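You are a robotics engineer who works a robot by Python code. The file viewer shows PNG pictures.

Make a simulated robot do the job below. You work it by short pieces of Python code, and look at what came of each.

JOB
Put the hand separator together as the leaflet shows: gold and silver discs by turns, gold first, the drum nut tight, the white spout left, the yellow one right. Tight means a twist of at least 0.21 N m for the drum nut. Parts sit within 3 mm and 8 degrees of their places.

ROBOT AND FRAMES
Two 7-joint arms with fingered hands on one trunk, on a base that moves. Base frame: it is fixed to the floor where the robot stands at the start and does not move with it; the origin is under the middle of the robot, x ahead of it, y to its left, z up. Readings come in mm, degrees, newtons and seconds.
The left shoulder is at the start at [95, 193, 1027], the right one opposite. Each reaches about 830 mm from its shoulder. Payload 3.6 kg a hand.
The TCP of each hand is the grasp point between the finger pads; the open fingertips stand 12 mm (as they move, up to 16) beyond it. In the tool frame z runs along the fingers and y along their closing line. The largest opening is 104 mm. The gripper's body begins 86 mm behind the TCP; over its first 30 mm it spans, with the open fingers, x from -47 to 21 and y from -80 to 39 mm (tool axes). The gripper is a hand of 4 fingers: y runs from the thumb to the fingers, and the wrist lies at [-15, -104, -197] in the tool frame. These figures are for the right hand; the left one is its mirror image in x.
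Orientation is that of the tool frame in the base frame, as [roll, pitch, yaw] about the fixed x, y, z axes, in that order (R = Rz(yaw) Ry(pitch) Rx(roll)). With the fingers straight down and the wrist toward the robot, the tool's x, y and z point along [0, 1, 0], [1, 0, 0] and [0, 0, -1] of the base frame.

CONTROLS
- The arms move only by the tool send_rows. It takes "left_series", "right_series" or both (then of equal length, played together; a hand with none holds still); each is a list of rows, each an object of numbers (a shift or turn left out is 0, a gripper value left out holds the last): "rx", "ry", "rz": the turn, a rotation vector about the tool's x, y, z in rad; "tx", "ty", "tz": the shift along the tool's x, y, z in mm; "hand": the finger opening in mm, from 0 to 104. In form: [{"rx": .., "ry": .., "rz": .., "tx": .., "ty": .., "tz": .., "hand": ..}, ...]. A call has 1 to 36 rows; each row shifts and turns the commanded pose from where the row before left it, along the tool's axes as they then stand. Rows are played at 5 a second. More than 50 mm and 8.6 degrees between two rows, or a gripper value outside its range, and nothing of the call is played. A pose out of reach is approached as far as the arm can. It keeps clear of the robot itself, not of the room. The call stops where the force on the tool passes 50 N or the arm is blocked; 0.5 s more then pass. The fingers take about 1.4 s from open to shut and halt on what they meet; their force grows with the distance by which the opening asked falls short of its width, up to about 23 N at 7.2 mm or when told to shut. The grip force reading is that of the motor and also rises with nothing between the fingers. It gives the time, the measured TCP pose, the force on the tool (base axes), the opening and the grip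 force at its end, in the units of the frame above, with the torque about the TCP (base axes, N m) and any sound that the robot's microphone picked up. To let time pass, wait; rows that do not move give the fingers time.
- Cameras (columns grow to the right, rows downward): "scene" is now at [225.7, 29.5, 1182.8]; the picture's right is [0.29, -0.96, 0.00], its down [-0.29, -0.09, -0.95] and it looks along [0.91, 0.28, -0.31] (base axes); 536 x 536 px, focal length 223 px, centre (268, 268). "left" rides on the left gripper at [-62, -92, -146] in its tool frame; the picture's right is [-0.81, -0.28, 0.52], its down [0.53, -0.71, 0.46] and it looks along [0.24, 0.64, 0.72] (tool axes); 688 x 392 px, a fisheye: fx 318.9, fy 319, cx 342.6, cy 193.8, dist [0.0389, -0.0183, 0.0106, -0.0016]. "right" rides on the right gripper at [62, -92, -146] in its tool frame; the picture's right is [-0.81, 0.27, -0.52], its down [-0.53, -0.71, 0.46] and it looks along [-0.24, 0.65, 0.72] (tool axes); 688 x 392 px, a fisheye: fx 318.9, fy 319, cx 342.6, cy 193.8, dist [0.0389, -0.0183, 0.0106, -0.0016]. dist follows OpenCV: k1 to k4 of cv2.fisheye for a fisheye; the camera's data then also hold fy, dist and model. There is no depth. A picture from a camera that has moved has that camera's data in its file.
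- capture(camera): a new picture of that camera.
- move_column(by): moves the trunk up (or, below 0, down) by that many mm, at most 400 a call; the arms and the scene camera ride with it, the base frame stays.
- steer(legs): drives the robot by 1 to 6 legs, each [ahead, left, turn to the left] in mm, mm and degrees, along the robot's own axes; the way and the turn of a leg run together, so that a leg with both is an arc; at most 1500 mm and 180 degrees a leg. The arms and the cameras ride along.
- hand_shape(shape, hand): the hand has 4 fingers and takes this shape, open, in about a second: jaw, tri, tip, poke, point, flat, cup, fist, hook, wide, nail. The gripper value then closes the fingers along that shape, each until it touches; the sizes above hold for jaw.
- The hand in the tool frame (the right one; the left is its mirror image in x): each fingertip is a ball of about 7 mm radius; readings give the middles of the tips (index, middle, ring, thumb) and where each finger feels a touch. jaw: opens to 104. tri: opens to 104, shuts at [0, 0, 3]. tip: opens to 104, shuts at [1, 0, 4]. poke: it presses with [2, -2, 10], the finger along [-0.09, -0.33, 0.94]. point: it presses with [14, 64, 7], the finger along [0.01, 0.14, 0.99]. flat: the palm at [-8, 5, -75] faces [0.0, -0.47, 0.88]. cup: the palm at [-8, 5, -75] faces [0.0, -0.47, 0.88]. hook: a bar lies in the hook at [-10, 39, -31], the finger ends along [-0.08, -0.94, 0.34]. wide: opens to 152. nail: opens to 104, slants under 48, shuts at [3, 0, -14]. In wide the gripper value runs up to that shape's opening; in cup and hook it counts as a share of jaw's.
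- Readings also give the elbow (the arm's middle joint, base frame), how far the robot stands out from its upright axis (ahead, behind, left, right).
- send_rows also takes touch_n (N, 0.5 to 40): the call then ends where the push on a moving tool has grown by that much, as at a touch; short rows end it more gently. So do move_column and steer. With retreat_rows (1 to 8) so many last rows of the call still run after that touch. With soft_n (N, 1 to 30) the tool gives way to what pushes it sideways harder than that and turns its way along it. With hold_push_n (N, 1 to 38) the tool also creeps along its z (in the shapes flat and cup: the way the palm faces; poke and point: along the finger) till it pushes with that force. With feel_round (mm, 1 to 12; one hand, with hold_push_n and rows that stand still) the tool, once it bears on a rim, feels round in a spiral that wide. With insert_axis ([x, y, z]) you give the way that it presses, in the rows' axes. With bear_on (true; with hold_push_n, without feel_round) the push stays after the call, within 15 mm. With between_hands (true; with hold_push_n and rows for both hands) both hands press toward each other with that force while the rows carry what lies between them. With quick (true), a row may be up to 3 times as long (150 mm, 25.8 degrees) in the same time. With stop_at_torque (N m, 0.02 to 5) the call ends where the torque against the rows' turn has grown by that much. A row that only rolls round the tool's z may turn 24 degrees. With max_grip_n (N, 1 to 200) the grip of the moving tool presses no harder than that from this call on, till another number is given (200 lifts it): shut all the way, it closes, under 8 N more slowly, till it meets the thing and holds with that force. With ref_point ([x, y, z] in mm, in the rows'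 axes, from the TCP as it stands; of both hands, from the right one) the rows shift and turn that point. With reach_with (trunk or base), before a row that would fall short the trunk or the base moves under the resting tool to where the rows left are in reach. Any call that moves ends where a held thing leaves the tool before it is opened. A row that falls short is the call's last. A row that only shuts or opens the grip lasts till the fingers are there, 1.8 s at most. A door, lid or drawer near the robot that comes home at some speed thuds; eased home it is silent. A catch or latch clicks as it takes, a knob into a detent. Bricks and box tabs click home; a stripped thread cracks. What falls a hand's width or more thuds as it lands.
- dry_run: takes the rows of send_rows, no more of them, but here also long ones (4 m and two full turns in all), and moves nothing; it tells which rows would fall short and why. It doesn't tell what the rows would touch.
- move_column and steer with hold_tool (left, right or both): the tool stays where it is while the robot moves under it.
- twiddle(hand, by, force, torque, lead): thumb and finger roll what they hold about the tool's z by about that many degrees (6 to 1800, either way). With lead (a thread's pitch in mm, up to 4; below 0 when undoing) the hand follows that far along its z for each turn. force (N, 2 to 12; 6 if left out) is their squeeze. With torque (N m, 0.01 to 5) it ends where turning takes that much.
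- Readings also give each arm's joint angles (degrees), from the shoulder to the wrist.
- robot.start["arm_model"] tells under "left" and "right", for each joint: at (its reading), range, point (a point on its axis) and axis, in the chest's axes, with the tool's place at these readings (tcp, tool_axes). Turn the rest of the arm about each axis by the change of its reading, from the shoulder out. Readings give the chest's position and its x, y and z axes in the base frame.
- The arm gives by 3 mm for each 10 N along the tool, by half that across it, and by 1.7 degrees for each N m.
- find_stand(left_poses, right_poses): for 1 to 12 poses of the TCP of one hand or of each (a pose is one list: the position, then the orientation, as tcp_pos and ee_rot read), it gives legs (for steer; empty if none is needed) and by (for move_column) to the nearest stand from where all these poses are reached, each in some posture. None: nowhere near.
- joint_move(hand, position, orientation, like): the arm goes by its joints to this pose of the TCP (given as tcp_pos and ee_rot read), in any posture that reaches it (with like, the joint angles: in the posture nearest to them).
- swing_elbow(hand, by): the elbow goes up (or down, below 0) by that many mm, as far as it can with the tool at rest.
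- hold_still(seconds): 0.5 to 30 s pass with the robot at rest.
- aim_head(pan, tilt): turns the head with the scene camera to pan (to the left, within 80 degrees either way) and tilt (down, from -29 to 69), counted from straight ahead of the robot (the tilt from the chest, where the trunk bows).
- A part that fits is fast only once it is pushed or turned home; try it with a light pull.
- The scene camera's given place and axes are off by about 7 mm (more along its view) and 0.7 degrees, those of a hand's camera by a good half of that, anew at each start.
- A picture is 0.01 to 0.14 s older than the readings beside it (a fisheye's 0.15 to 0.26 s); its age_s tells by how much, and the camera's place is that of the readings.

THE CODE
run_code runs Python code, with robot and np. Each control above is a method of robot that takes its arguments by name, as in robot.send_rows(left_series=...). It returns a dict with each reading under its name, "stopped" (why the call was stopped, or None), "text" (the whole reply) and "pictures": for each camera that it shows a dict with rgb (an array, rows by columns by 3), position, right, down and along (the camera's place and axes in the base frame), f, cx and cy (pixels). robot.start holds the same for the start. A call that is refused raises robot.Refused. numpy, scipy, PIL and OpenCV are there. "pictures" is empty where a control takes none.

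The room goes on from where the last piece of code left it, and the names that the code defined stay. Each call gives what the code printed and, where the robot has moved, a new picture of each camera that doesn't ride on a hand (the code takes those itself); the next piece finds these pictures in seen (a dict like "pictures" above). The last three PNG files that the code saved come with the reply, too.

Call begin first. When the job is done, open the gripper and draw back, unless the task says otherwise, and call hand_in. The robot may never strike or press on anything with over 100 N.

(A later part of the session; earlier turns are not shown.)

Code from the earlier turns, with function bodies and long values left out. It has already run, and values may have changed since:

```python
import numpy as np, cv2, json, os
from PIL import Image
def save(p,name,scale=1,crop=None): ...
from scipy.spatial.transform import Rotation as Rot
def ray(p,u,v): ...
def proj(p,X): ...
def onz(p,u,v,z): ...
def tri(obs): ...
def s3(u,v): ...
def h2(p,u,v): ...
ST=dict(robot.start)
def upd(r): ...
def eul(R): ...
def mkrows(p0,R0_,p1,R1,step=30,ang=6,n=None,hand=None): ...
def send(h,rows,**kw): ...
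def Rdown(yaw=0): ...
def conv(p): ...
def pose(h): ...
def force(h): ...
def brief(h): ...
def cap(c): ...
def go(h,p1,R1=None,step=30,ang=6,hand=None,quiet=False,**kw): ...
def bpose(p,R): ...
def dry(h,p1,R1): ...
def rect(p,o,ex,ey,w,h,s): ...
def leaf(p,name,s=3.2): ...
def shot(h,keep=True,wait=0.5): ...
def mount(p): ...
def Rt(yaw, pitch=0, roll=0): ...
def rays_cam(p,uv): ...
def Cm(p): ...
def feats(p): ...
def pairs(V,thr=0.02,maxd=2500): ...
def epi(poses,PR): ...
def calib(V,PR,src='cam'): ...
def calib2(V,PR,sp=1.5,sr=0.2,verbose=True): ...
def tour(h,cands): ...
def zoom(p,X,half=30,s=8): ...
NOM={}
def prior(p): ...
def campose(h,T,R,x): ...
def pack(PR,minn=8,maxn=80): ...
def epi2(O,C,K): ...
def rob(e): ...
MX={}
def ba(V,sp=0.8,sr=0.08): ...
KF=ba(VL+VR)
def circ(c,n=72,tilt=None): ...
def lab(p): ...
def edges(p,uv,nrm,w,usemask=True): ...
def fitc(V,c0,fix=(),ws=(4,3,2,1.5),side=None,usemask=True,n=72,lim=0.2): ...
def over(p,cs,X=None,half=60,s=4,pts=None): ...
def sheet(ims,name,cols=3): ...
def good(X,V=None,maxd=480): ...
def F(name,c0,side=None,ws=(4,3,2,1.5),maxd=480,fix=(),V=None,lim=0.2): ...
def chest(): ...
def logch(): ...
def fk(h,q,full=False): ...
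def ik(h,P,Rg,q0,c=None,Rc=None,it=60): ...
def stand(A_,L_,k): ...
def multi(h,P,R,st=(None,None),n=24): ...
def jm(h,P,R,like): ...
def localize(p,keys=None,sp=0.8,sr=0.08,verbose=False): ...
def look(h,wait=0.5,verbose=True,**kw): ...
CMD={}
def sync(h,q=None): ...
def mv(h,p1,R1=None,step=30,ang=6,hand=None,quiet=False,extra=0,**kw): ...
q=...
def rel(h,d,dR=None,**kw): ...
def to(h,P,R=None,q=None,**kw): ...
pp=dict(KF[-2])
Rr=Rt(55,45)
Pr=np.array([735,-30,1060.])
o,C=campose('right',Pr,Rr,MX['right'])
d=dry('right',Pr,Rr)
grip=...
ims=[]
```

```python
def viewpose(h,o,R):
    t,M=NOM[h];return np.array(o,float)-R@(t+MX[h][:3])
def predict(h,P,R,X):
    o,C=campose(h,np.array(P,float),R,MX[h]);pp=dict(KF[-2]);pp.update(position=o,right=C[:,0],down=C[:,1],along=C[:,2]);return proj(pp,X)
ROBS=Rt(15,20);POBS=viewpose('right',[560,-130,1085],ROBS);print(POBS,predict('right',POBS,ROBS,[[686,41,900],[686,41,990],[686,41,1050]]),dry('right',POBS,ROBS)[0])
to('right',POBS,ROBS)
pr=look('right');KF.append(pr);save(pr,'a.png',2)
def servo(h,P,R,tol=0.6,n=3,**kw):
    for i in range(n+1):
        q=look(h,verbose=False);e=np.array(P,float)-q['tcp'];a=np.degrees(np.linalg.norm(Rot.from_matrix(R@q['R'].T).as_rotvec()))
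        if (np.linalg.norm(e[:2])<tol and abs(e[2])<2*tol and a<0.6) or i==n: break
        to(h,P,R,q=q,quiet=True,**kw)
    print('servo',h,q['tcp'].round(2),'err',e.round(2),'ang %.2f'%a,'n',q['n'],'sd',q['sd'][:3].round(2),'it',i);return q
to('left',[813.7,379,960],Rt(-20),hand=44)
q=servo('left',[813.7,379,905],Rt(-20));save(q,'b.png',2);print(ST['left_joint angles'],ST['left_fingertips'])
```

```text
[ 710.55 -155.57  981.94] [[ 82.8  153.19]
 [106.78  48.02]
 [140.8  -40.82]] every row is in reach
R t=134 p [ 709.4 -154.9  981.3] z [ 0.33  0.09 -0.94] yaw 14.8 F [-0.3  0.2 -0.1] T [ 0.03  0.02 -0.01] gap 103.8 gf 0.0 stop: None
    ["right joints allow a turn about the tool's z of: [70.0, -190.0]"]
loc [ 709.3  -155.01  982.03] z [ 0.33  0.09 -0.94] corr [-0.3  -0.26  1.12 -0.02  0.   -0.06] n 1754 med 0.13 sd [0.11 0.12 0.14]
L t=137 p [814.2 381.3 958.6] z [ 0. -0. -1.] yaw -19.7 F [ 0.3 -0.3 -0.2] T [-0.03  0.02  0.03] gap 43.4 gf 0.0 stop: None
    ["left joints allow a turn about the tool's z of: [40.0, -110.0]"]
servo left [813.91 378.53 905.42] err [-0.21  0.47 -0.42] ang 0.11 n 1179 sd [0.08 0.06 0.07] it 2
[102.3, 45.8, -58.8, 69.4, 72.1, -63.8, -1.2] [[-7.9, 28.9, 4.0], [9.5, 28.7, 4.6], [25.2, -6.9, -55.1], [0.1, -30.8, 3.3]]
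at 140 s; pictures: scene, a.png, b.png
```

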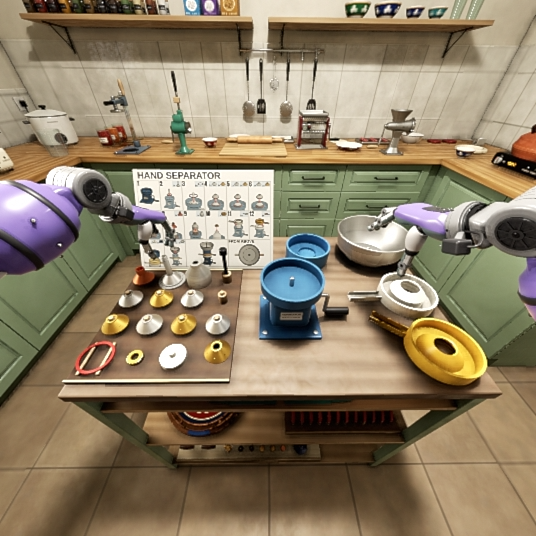

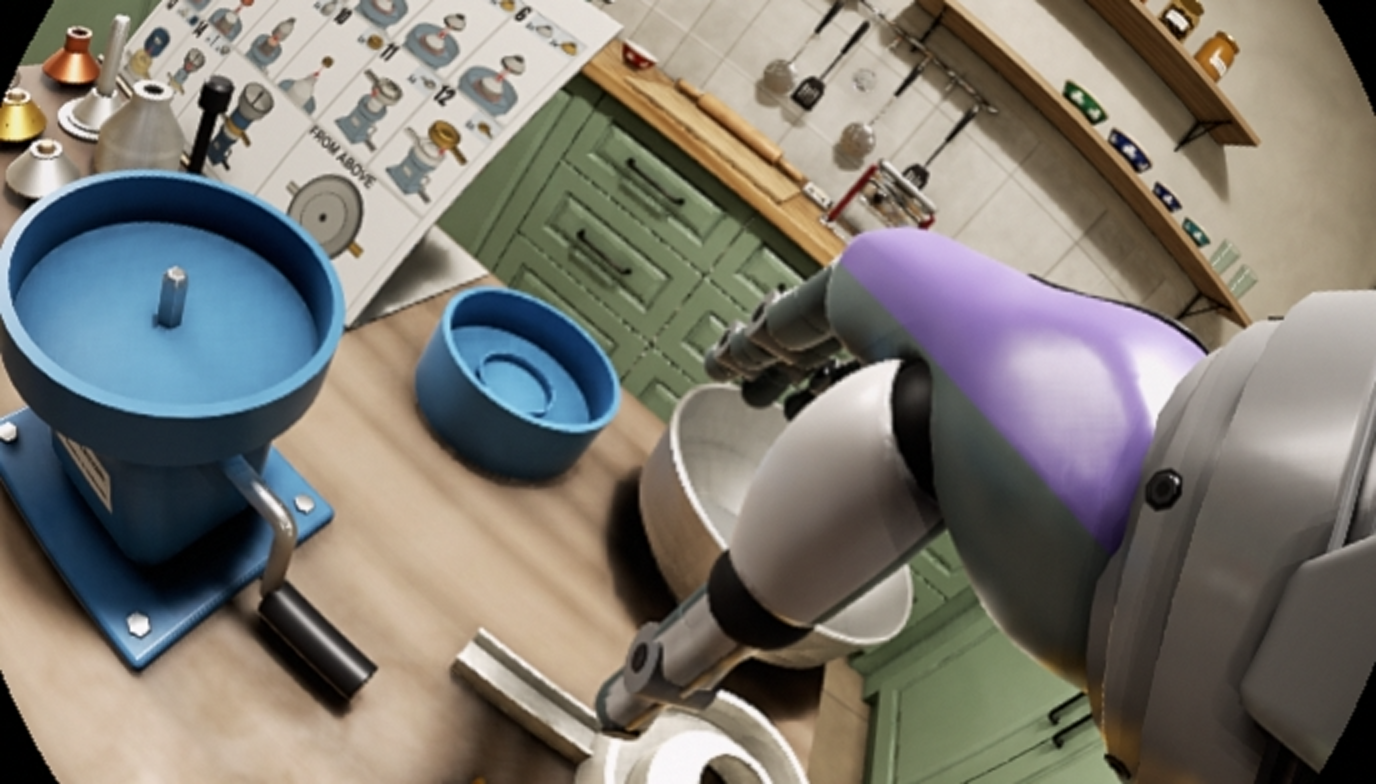

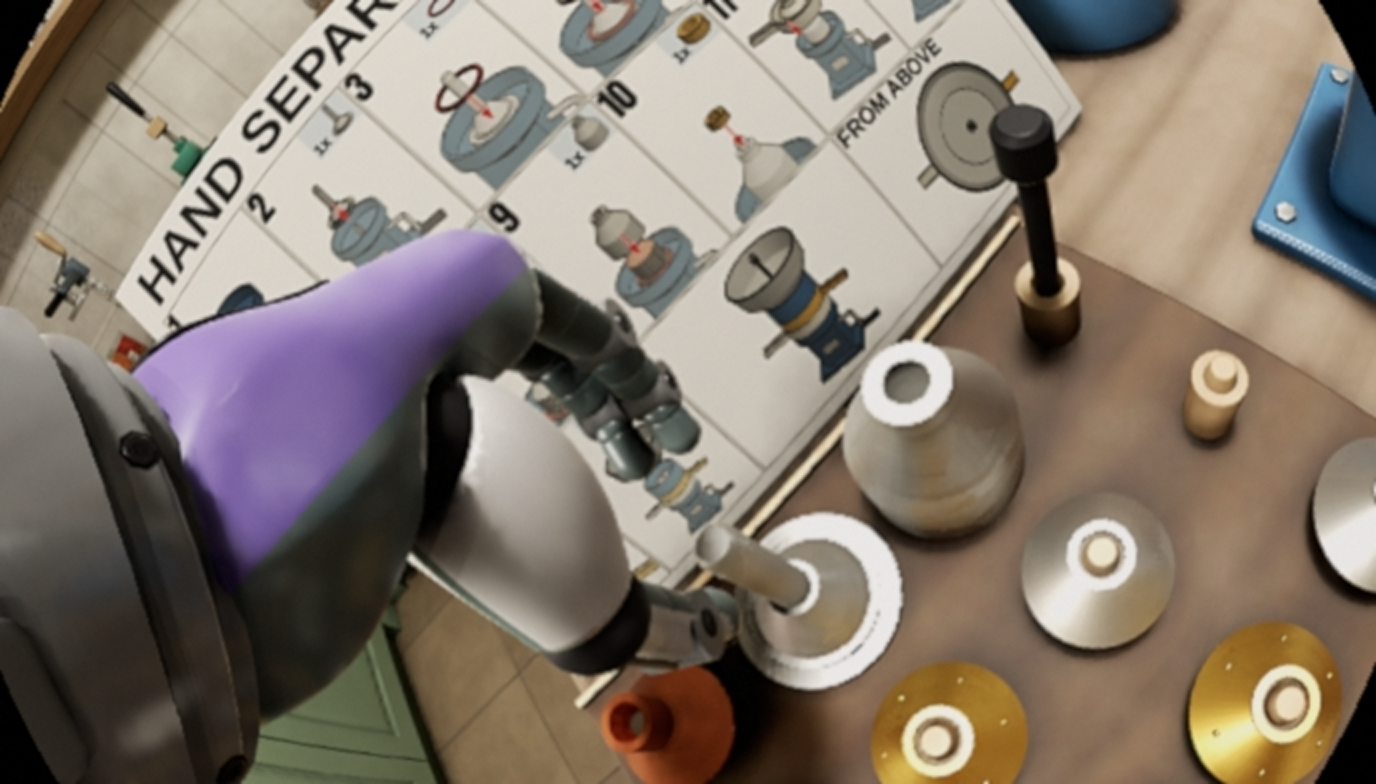

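```python
KF.append(q)
R=Rt(-20);P=np.array([813.7,379,858])-1.3*R[:,1]
to('left',P,R,q=q,step=12,touch_n=4)
q=look('left')
grip('left',0,1,max_grip_n=12);brief('left');print(ST['left_fingertips'])
q=look('left')
rel('left',[0,0,30],step=8,extra=3);print(ST['left_fingertips'])
q=look('left');save(q,'a.png',2)
```

```text
L t=142 p [811.7 378.4 855.7] z [-0. -0. -1.] yaw -20.0 F [-0.9 -1.1 -0.9] T [-0.02  0.01  0.02] gap 43.4 gf 0.0 stop: None
    ["left joints allow a turn about the tool's z of: [40.0, -110.0]"]
loc [811.89 377.52 856.12] z [ 0. -0. -1.] corr [ 0.93 -0.49  0.13  0.01 -0.07 -0.  ] n 1047 med 0.16 sd [0.08 0.05 0.11]
L t=145 p [811.8 378.1 856.2] z [ 0.    0.01 -1.  ] yaw -20.1 F [ 0.   0.1 -1.3] T [ 0.   -0.02 -0.02] gap 8.0 gf 8.6 stop: None
    ["left joints allow a turn about the tool's z of: [40.0, -110.0]", 'left_mean force: [-0.01, -0.07, 0.17]', 'left_touch: [[-4.2, 4.8, 3.0], [5.8, 7.9, 5.2], -, [1.8, -6.8, 3.4]]']
[[-8.4, 7.8, 3.2], [8.8, 11.6, 4.2], [24.7, -7.2, -59.2], [0.1, -12.5, 2.7]]
loc [812.09 377.5  856.41] z [ 0.    0.01 -1.  ] corr [-0.25 -0.29  0.59  0.03 -0.12  0.01] n 998 med 0.15 sd [0.08 0.05 0.1 ]
L t=147 p [813.3 377.5 885.7] z [-0.    0.01 -1.  ] yaw -20.1 F [ 0.4  0.6 -1.3] T [ 0.01  0.02 -0.02] gap 6.7 gf 11.9 stop: None
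    ["left joints allow a turn about the tool's z of: [40.0, -110.0]", 'left_mean force: [-0.2, 0.22, -1.38]', 'left_touch: [[-4.4, 4.7, 4.3], [7.4, 8.3, 3.3], -, [1.1, -6.3, 2.9]]']
[[-9.3, 6.2, 3.8], [8.8, 11.6, 4.2], [24.8, -3.7, -65.7], [-1.1, -10.7, 3.3]]
loc [813.38 377.22 885.66] z [ 0.    0.01 -1.  ] corr [-0.11 -0.64  0.34  0.01 -0.11  0.06] n 1415 med 0.14 sd [0.06 0.04 0.08]
at 147 s; pictures: scene, a.png
```

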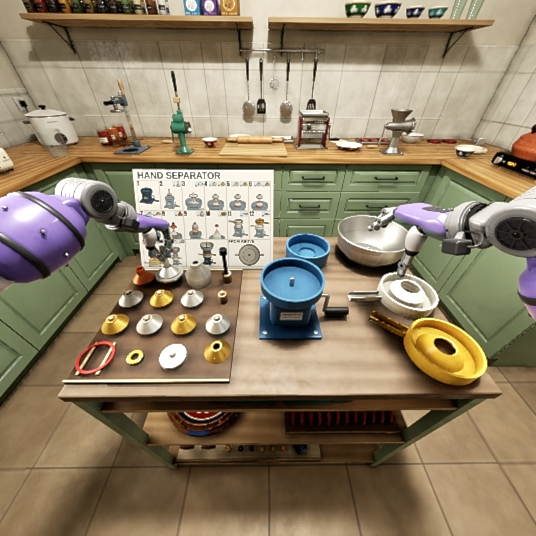

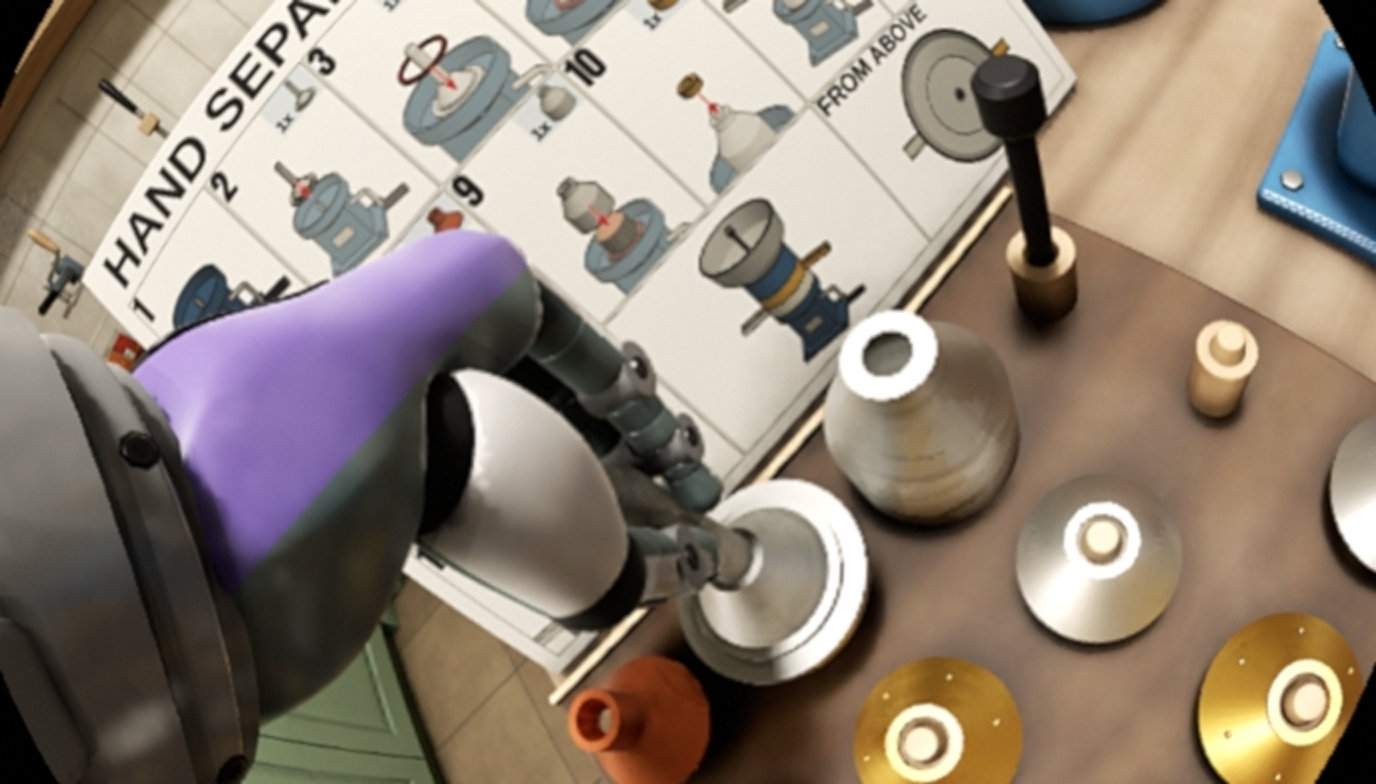

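```python
c=fitc([q],[813.5,378,821.5,38.4],fix=(3,),usemask=True);print(c, q['R'].T@(c[0][:3]-q['tcp']))
rel('left',[0,0,130],step=20,quiet=True)
print(dry('left',[690,120,1170],Rt(-20))[0])
to('left',[690,120,1170],Rt(-20),step=20)
Rr=Rt(50,72);Pr=viewpose('right',[585,-95,1010],Rr);print(Pr,predict('right',Pr,Rr,[[690,120,1098]]));d=dry('right',Pr,Rr);print(d[0])
if d[0].startswith('every'):
    to('right',Pr,Rr);pr=look('right');q=look('left');save(pr,'a.png',2)
    Image.fromarray(zoom(pr,q['tcp']-[0,0,65],60,8)).save('b.png');brief('left')
```

```text
(array([814.55, 379.84, 816.89,  38.4 ]), 0.3, 48) [ 2.36  0.28 68.79]
every row is in reach
L t=153 p [ 687.5  120.9 1168.1] z [ 0.  0. -1.] yaw -19.9 F [ 1.  -0.5 -1.2] T [0.02 0.02 0.02] gap 7.5 gf 12.2 stop: None
    ["left joints allow a turn about the tool's z of: [100.0, -100.0]", 'left_touch: [[-4.6, 5.7, 2.6], [7.0, 8.1, 3.3], -, [-0.4, -6.8, 2.2]]']
[ 740.9    -8.25 1055.93] [[206.19 124.77]]
every row is in reach
R t=156 p [ 743.2   -7.7 1055.7] z [ 0.61  0.73 -0.31] yaw 50.3 F [-0.   0.5 -0.1] T [ 0.05 -0.01 -0.01] gap 103.8 gf 0.0 stop: None
    ["right joints allow a turn about the tool's z of: [10.0, -150.0]"]
loc [ 742.23   -8.41 1056.31] z [ 0.61  0.73 -0.31] corr [-1.01 -0.51  0.96  0.01  0.1  -0.25] n 950 med 0.12 sd [0.25 0.15 0.13]
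loc [ 688.28  120.33 1167.68] z [ 0. -0. -1.] corr [-0.15 -0.02 -0.9   0.11  0.07  0.09] n 473 med 0.17 sd [0.2  0.27 0.39]
L t=157 p [ 687.9  120.5 1168.5] z [ 0. -0. -1.] yaw -20.0 F [ 0.5 -0.3 -1.6] T [-0.01  0.    0.  ] gap 7.8 gf 12.4 stop: None
    ['left_mean force: [0.11, 0.34, -1.4]', 'left_touch: [[-4.0, 3.7, 3.2], [6.7, 8.1, 3.3], -, [1.0, -6.6, 3.2]]']
at 157 s; pictures: scene, a.png, b.png
```

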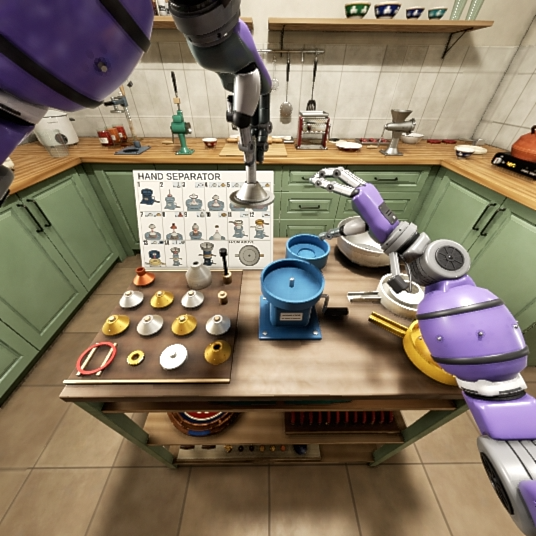

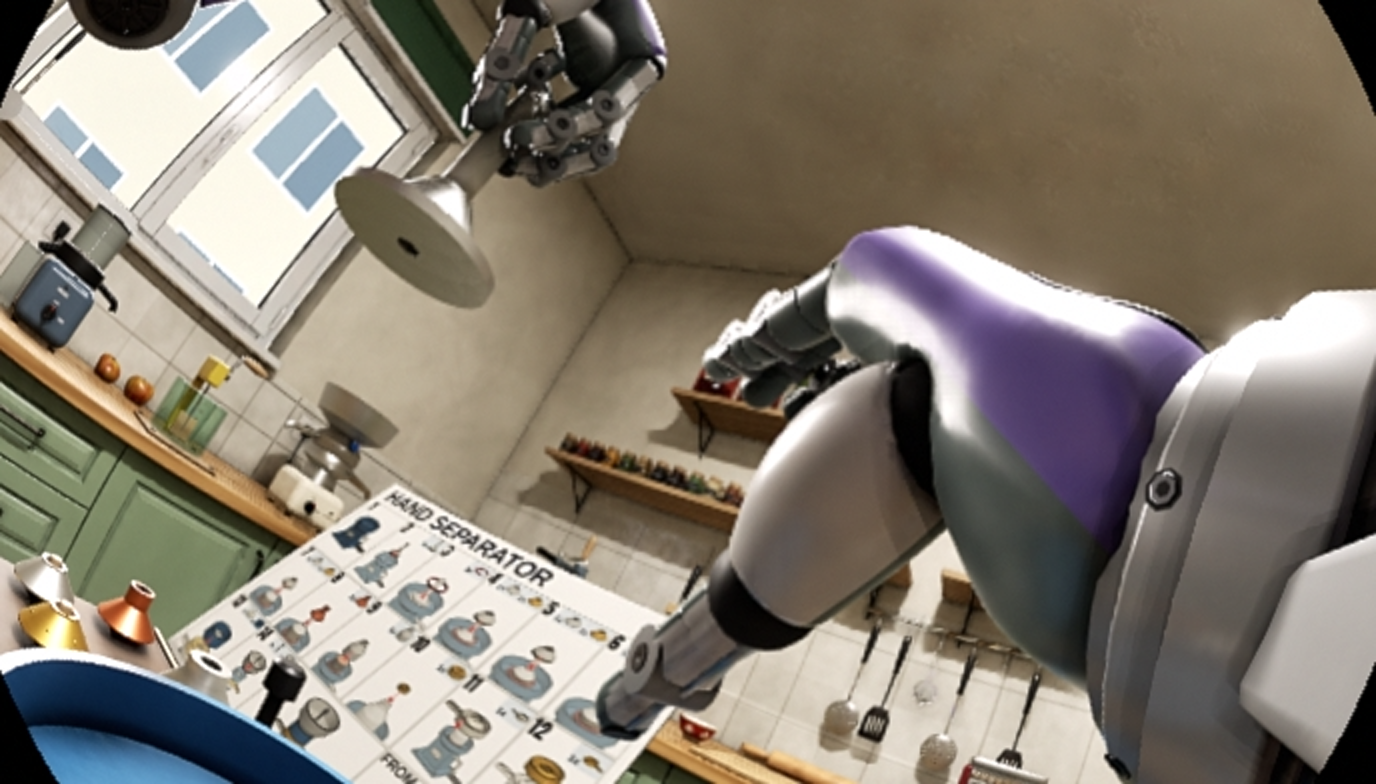

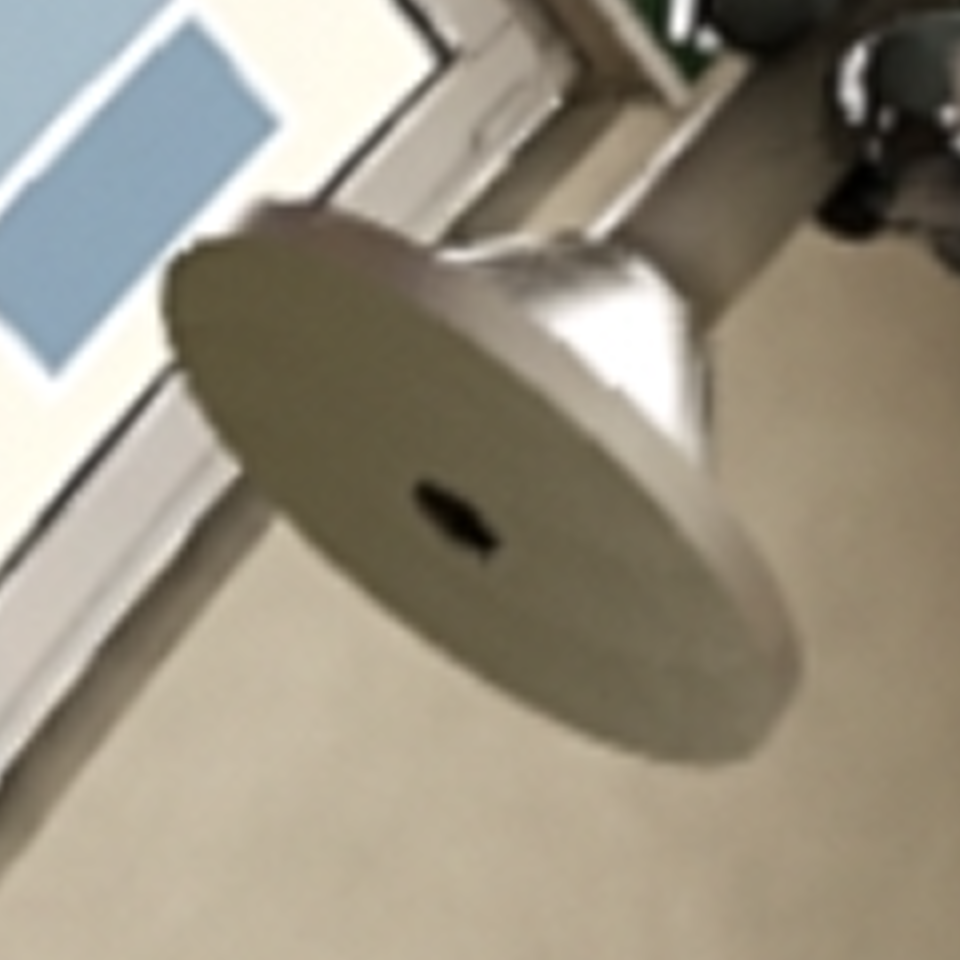

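```python
print(dry('left',[670,70,1225],Rt(-20))[0])
to('left',[688,120,1225],Rt(-20),step=20,quiet=True);to('left',[670,70,1225],Rt(-20),step=20)
pr=look('right');q=look('left')
T=q['tcp'];c0=[T[0]+1,T[1]+1,T[2]-70,38.4,0,0]
c=fitc([pr],c0,fix=(3,),ws=(8,6,4,3,2,1.5),side=None);print(c,q['R'].T@(c[0][:3]-T))
cb=c[0]
def top(p,X,half=12,s=20): # view from above: up = +A, left = +L
    return rect(p,[X[0]+half,X[1]+half,X[2]],[0,-1,0],[-1,0,0],2*half,2*half,s)
ims=[over(pr,[cb],half=80,s=3),top(pr,cb)]+[top(p,[686.4,40.7,893.8]) for p in(KF[15],KF[16],KF[-2],KF[19])]
sheet(ims,'a.png',3);print(ST['left_joint angles'])
```

```text
every row is in reach
L t=159 p [ 669.2   70.4 1227. ] z [ 0. -0. -1.] yaw -20.0 F [ 0.1 -0.4 -0.5] T [-0.01 -0.04  0.01] gap 7.1 gf 11.7 stop: None
    ["left joints allow a turn about the tool's z of: [80.0, -80.0]", 'left_touch: [[-4.3, 3.8, 3.5], [7.0, 7.8, 3.9], -, [0.0, -6.8, 2.8]]']
loc [ 741.78   -8.5  1056.43] z [ 0.61  0.73 -0.31] corr [-1.6   0.19  0.08 -0.06  0.12 -0.21] n 925 med 0.12 sd [0.21 0.15 0.12]
loc [ 669.69   70.36 1225.96] z [ 0. -0. -1.] corr [ 0.25 -0.31 -0.67  0.06  0.07  0.07] n 329 med 0.19 sd [0.37 0.46 0.61]
(array([ 671.37,   74.24, 1159.16,   38.4 ,   -0.02,   -0.  ]), 0.21, 53) [ 4.2   0.17 66.81]
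[141.3, 13.6, -60.6, 79.1, 75.5, -101.5, 43.9]
at 160 s; pictures: scene, a.png
```

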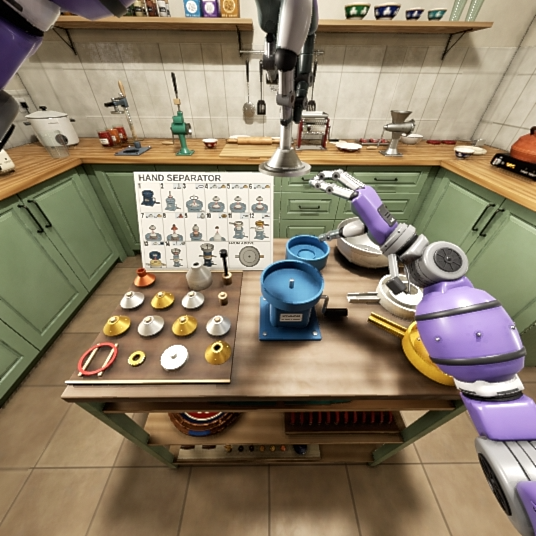

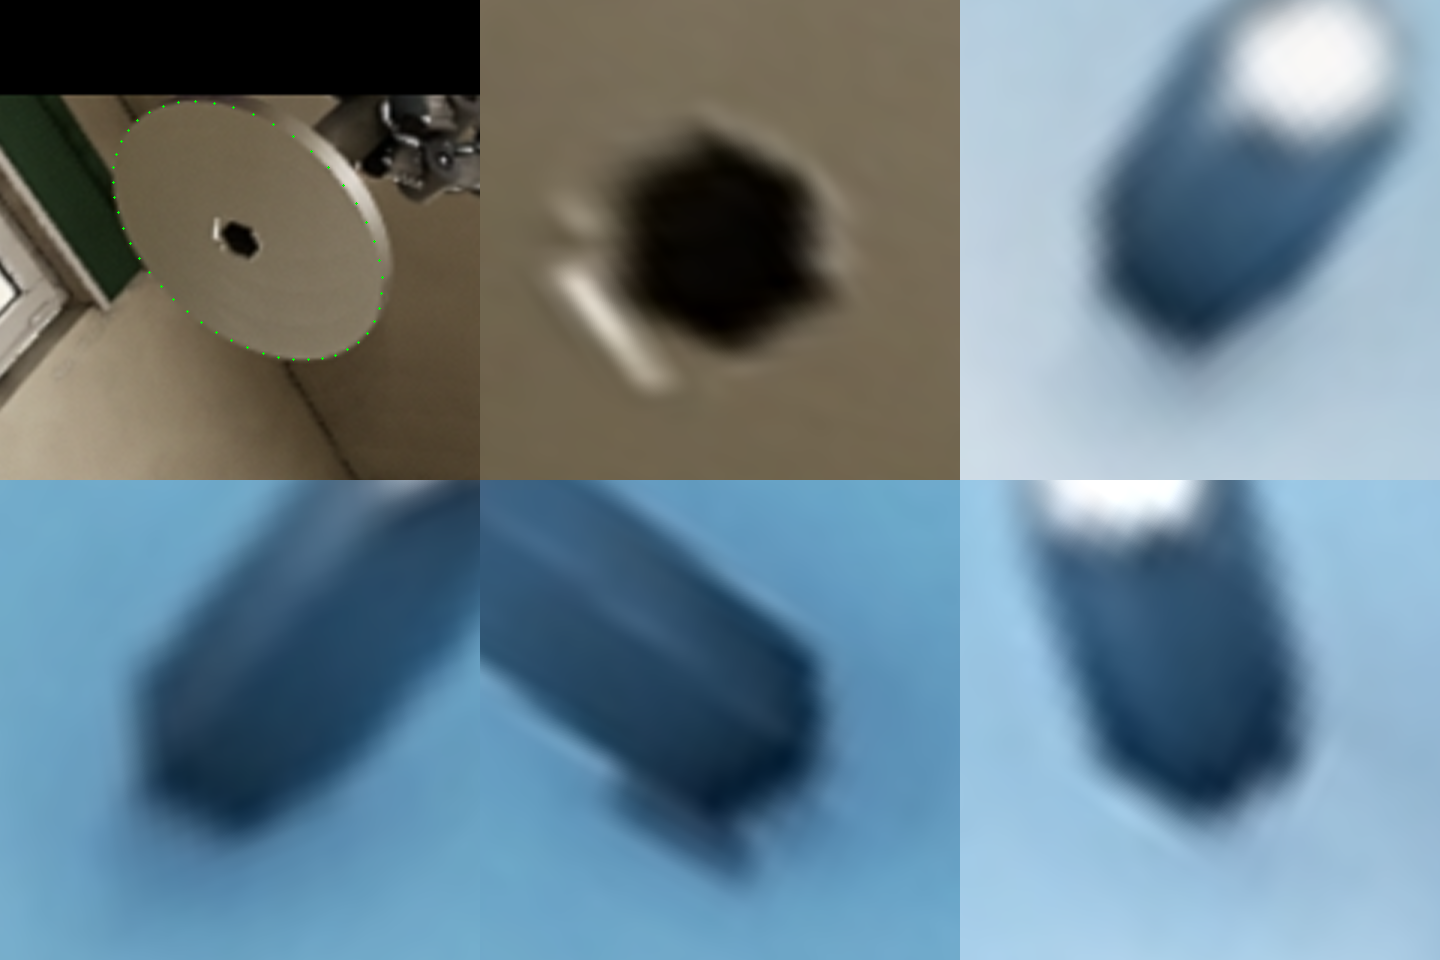

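```python
to('right',POBS,ROBS)
R=Rt(-25);AX=np.array([686.4,40.7,0])
off=np.array([3,0.2,68.])
to('left',AX+[0,0,945]-R@off,R,step=20)
q=servo('left',AX+[0,0,930]-R@off,R);pr=look('right')
c=fitc([q,pr],[686.4,40.7,936,38.4,0,0],fix=(3,),ws=(4,3,2,1.5),side='far');print(c)
c2=fitc([q,pr],[686.4,40.7,930,38.4,0,0],fix=(3,),ws=(3,2,1.5),side='near');print(c2)
c3=fitc([q,pr],[686.4,40.7,960,11.2],fix=(3,),ws=(3,2,1.5),side='near');print(c3)
for p in(q,pr): print(fitc([p],[686.4,40.7,918.6,71],fix=(2,3),ws=(2,1.5),side='far'))
sheet([over(p,[c[0],c2[0],c3[0]],half=85,s=4) for p in(q,pr)],'a.png',2)
```

```text
R t=162 p [ 710.3 -154.5  979.1] z [ 0.33  0.09 -0.94] yaw 14.9 F [-1.4 -0.2 -0.5] T [0.   0.01 0.  ] gap 103.8 gf 0.1 stop: None
    ["right joints allow a turn about the tool's z of: [70.0, -190.0]"]
L t=165 p [ 684.5   40.5 1011.3] z [-0.01  0.01 -1.  ] yaw -24.8 F [ 0.9  0.5 -1.2] T [-0.   -0.04  0.  ] gap 6.6 gf 11.9 stop: None
    ["left joints allow a turn about the tool's z of: [110.0, -110.0]", 'left_touch: [[-4.3, 4.0, 3.2], [6.8, 7.8, 4.5], -, [0.9, -7.3, 3.5]]']
servo left [685.84  38.97 998.35] err [-0.89 -0.9  -0.35] ang 0.36 n 722 sd [0.1  0.09 0.23] it 3
loc [ 710.3  -154.41  980.  ] z [ 0.33  0.09 -0.94] corr [-0.28  0.67  0.63 -0.03  0.01  0.  ] n 1403 med 0.13 sd [0.11 0.11 0.1 ]
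(array([688.81,  41.52, 931.67,  38.4 ,  -0.01,   0.01]), 0.14, 43)
(array([687.72,  42.82, 927.99,  38.4 ,  -0.03,   0.06]), 0.16, 31)
(array([687.24,  41.43, 958.62,  11.2 ]), 0.17, 46)
(array([686.94,  41.88, 918.6 ,  71.  ]), 0.23, 18)
(array([686.82,  40.84, 918.6 ,  71.  ]), 0.2, 31)
at 169 s; pictures: scene, a.png
```

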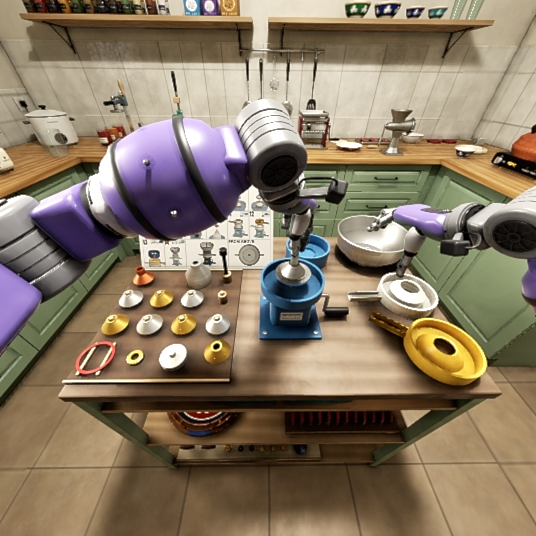

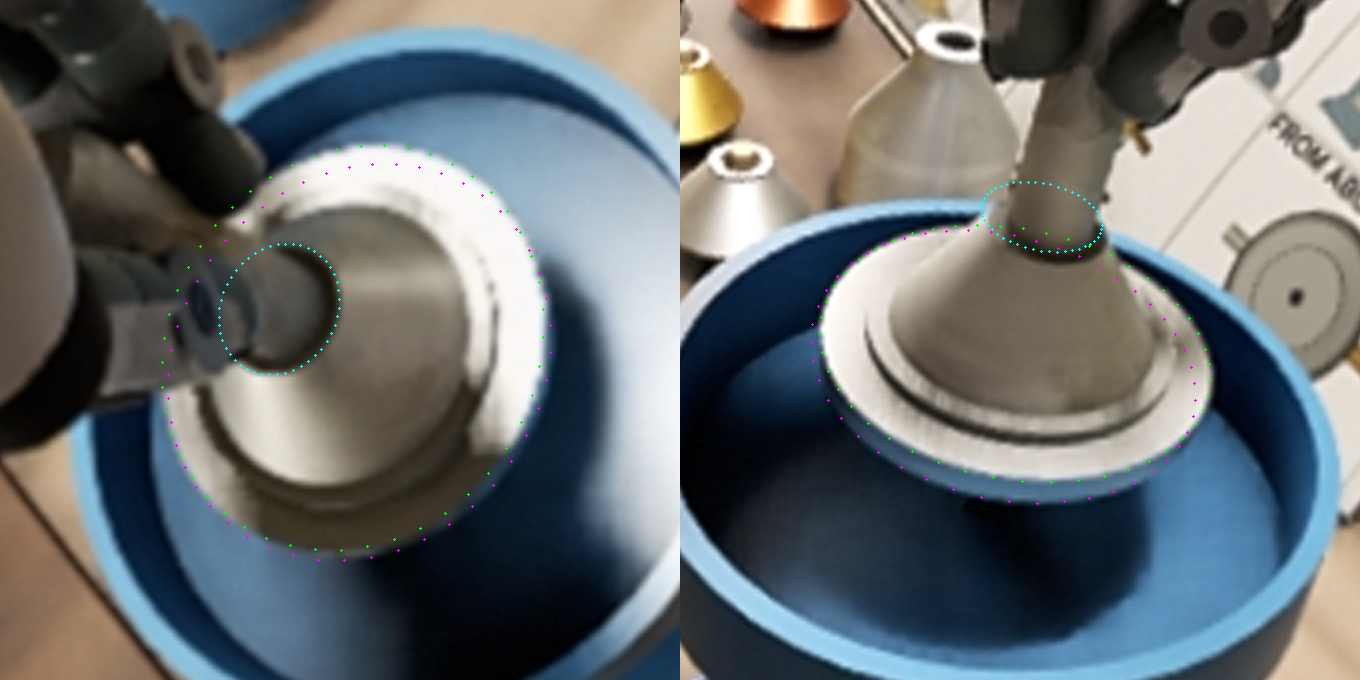

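```python
rel('left',[-2,-0.4,-3]);q=look('left');pr=look('right')
c=fitc([q,pr],[686.8,41,928.7,38.4,0,0],fix=(3,),ws=(3,2,1.5),side='far');print(c)
e=np.array([686.8,41.1])-c[0][:2];print(e)
if np.linalg.norm(e)<1.8:
    p0,R=pose('left');rows=mkrows(p0,R,p0+[e[0],e[1],-2],R,n=1)+mkrows(p0,R,p0+[0,0,-30],R,step=2)
    send('left',rows,touch_n=4);brief('left')
    q=look('left');pr=look('right')
    c=fitc([q,pr],[686.8,41,q['tcp'][2]-66.5,38.4,0,0],fix=(3,),ws=(3,2,1.5),side='far');print(c)
    sheet([over(p,[c[0]],half=85,s=4) for p in(q,pr)],'a.png',2)
```

```text
L t=170 p [683.4  37.8 995.9] z [ 0.   -0.01 -1.  ] yaw -24.8 F [-0.6 -1.2 -1.8] T [-0.01  0.02  0.01] gap 6.6 gf 12.2 stop: None
    ["left joints allow a turn about the tool's z of: [110.0, -110.0]", 'left_touch: [[-2.6, 3.3, 2.6], [6.6, 8.2, 4.5], -, [0.9, -7.0, 3.0]]']
loc [683.01  37.86 994.97] z [ 0. -0. -1.] corr [-0.44 -0.17 -0.49  0.1  -0.07  0.01] n 718 med 0.18 sd [0.1  0.25 0.19]
loc [ 710.3  -154.44  979.99] z [ 0.33  0.09 -0.94] corr [-0.28  0.63  0.62 -0.02  0.01  0.01] n 1401 med 0.14 sd [0.11 0.12 0.1 ]
(array([684.8 ,  40.32, 929.76,  38.4 ,   0.  ,   0.02]), 0.04, 43)
[2.   0.78]
at 171 s; pictures: scene
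```

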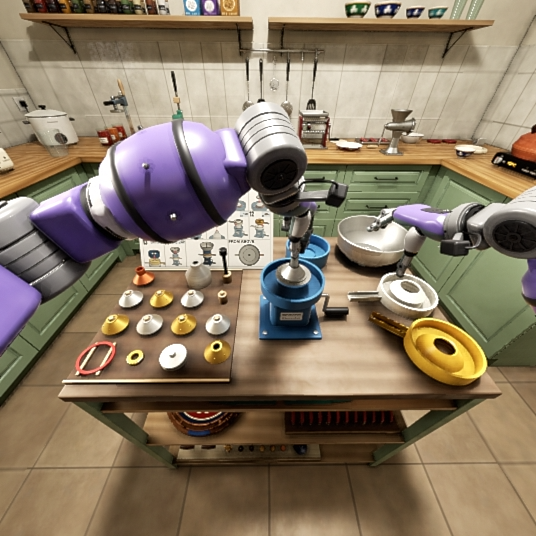

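```python
p0,R=pose('left');rows=mkrows(p0,R,p0+[1.3,0.7,-2],R,n=1)+mkrows(p0,R,p0+[0,0,-31],R,step=2)
send('left',rows,touch_n=4);brief('left')
q=look('left');pr=look('right')
c=fitc([q,pr],[686.8,41,q['tcp'][2]-66,38.4,0,0],fix=(3,),ws=(3,2,1.5),side='far');print(c);brief('left')
sheet([over(p,[c[0]],half=85,s=4) for p in(q,pr)],'a.png',2)
```

```text
L t=175 p [685.2  37.1 969.4] z [ 0.   -0.01 -1.  ] yaw -24.8 F [-0.9 -0.5 -0.2] T [ 0.01 -0.01  0.01] gap 7.3 gf 11.9 stop: stopped in row 17 (left hand): the force on the tool changed by as much as was asked; the commanded pose now lies on the row's line, as far along as the tool got
    ["left joints allow a turn about the tool's z of: [110.0, -110.0]", "stopped in row 17 (left hand): the force on the tool changed by as much as was asked; the commanded pose now lies on the row's line, as far along as the tool got", 'left_touch: [[-3.6, 4.0, 2.3], [7.8, 7.5, 4.3], -, [1.5, -7.1, 3.7]]']
loc [685.17  37.76 968.55] z [ 0.01 -0.   -1.  ] corr [ 0.06  0.04 -0.73  0.02 -0.04  0.02] n 462 med 0.23 sd [0.17 0.38 0.24]
loc [ 710.2  -154.47  980.04] z [ 0.33  0.09 -0.94] corr [-0.25  0.61  0.59  0.02  0.01  0.01] n 1349 med 0.13 sd [0.12 0.13 0.15]
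(array([686.88,  41.12, 903.23,  38.4 ,   0.01,   0.03]), 0.04, 41)
L t=176 p [685.3  37.2 969.4] z [ 0.   -0.01 -1.  ] yaw -24.8 F [-0.8  0.   0.8] T [0.03 0.02 0.  ] gap 7.3 gf 11.8 stop: None
    ['left_mean force: [0.02, 0.05, 0.04]', 'left_touch: [[-3.4, 5.0, 2.0], [7.2, 7.8, 4.0], -, [0.9, -6.7, 2.9]]']
at 176 s; pictures: scene, a.png
```

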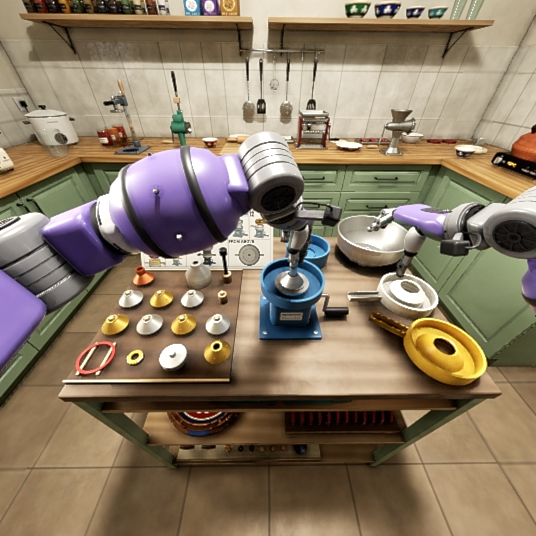

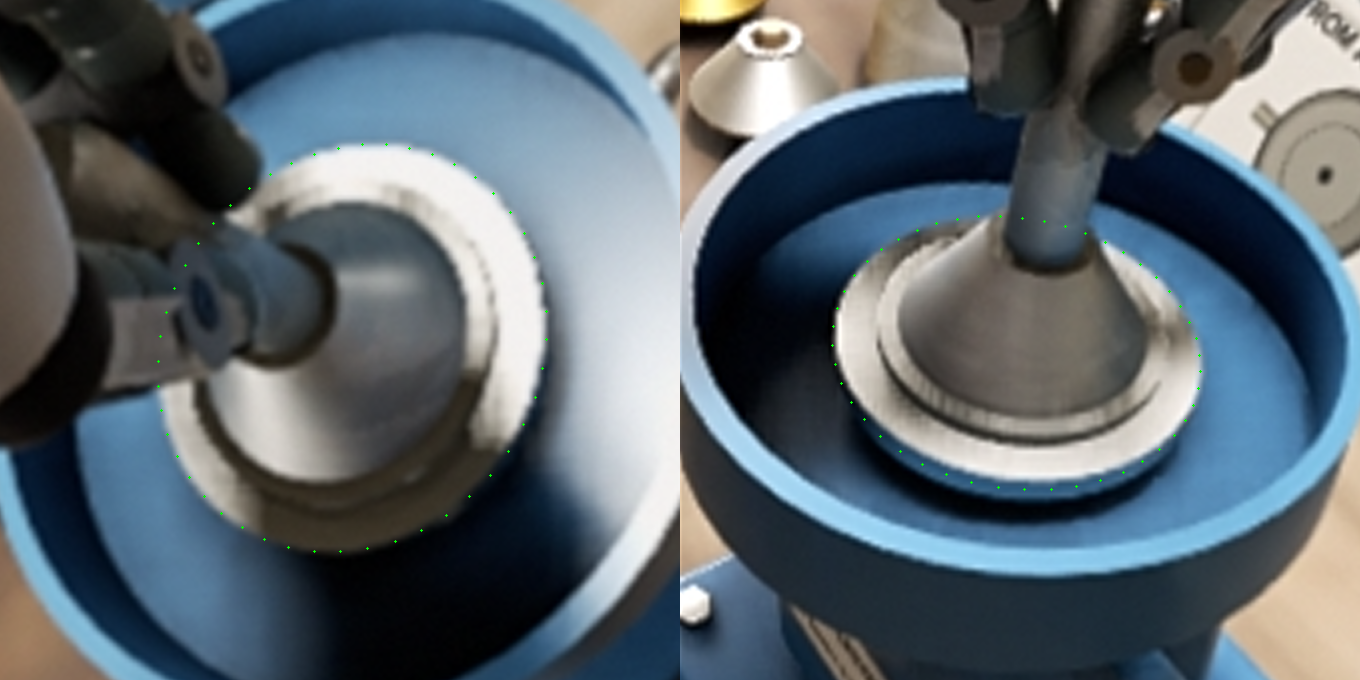

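```python
r=send('left',[{}]*4+[{'rz':0.04}]*3+[{}]*2,hold_push_n=4);brief('left')
r=send('left',[{'rz':-0.04}]*6+[{}]*2,hold_push_n=4);brief('left')
r=send('left',[{'rz':0.04}]*3+[{}]*2,hold_push_n=4);brief('left')
q=look('left');pr=look('right')
c=fitc([q,pr],[686.8,41,904,38.4,0,0],fix=(3,),ws=(3,2,1.5),side='far');print(c)
```

```text
L t=178 p [684.7  37.5 968.9] z [ 0.  0. -1.] yaw -31.6 F [-2.   0.6  4.1] T [0.03 0.02 0.03] gap 7.4 gf 12.3 stop: None
    ["left joints allow a turn about the tool's z of: [110.0, -120.0]", 'left_mean force: [-0.58, 0.5, 3.25]', 'left_touch: [[-3.8, 4.7, 3.1], [6.7, 7.4, 2.6], -, [0.7, -7.6, 3.1]]']
L t=180 p [684.8  37.6 969.1] z [ 0. -0. -1.] yaw -18.0 F [-0.2 -0.9  1.4] T [ 0.01 -0.02  0.01] gap 7.2 gf 11.6 stop: None
    ["left joints allow a turn about the tool's z of: [120.0, -110.0]", 'left_mean force: [-0.14, -0.14, 3.03]', 'left_touch: [[-3.6, 4.8, 2.9], [7.1, 8.3, 3.3], -, [2.0, -6.9, 2.6]]']
L t=181 p [685.1  38.6 967.7] z [ 0.01 -0.   -1.  ] yaw -25.1 F [-0.6  0.7  3.3] T [-0.04  0.01  0.  ] gap 7.2 gf 12.0 stop: None
    ["left joints allow a turn about the tool's z of: [110.0, -110.0]", 'left_mean force: [-0.27, 0.41, 2.26]', 'left_touch: [[-3.7, 4.1, 2.5], [7.1, 7.5, 3.5], -, [0.9, -7.6, 2.3]]']
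loc [684.77  38.77 967.97] z [ 0.01 -0.   -1.  ] corr [-0.43  0.59 -0.14  0.01 -0.06  0.11] n 436 med 0.23 sd [0.16 0.31 0.25]
loc [ 710.12 -154.41  980.11] z [ 0.33  0.09 -0.94] corr [-0.24  0.64  0.56  0.02  0.01  0.  ] n 1362 med 0.14 sd [0.12 0.13 0.15]
(array([687.33,  41.41, 902.86,  38.4 ,   0.03,   0.02]), 0.15, 42)
at 182 s; pictures: scene
```

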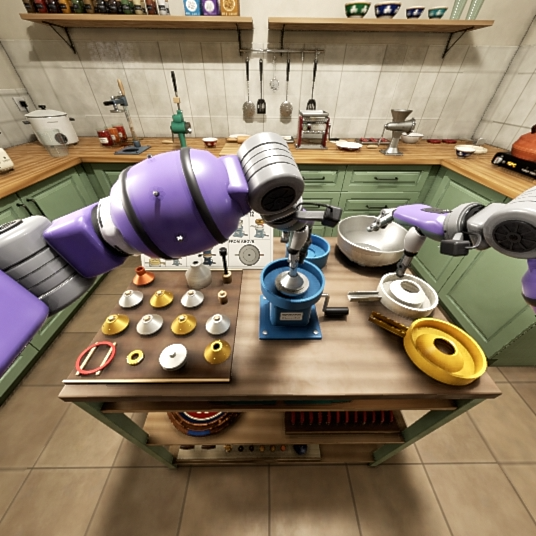

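```python
grip('left',50,2);rel('left',[0,0,55],step=15)
vs=[look('left')]
to('left',[686,110,1040],Rt(-25),quiet=True);vs.append(look('left'))
to('left',[690,130,1020],Rt(-70,10),quiet=True);vs.append(look('left'))
pr=look('right');vs.append(pr)
a=fitc(vs,[686.6,41,903.5,38.4,0,0],ws=(3,2,1.5),side='far');print(a)
b=fitc(vs,[686.6,41,927.5,11.2],ws=(3,2,1.5),side='near');print(b)
c=fitc(vs,[686.6,41,993,6],ws=(4,3,2,1.5),side='far');print(c)
sheet([over(p,[a[0],b[0],c[0]],X=[686,41,940],half=85,s=3) for p in vs],'a.png',2)
```

```text
L t=185 p [ 684.9   37.  1023.7] z [ 0. -0. -1.] yaw -25.1 F [-0.5 -0.2  0. ] T [-0.    0.03 -0.02] gap 48.4 gf 0.1 stop: None
    ["left joints allow a turn about the tool's z of: [110.0, -110.0]"]
loc [ 684.06   39.31 1024.83] z [ 0. -0. -1.] corr [-0.71  1.39  2.01  0.03 -0.02  0.08] n 701 med 0.21 sd [0.12 0.25 0.19]
loc [ 684.84  109.02 1036.9 ] z [-0.    0.01 -1.  ] corr [-0.66 -0.22 -0.33  0.06 -0.02  0.11] n 750 med 0.20 sd [0.11 0.18 0.2 ]
loc [ 690.19  128.53 1022.48] z [ 0.06 -0.17 -0.98] corr [-0.2   0.06 -0.56  0.02  0.03  0.02] n 442 med 0.21 sd [0.13 0.29 0.29]
loc [ 710.34 -154.5   979.93] z [ 0.33  0.09 -0.94] corr [-0.16  0.58  0.49  0.03  0.01  0.02] n 1674 med 0.13 sd [0.11 0.12 0.14]
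(array([686.51,  39.72, 904.4 ,  38.31,   0.01,   0.02]), 0.22, 102)
(array([686.63,  42.01, 929.35,  10.9 ]), 0.15, 67)
(array([686.05,  40.32, 992.82,   7.07]), 0.23, 89)
at 190 s; pictures: scene, a.png
```

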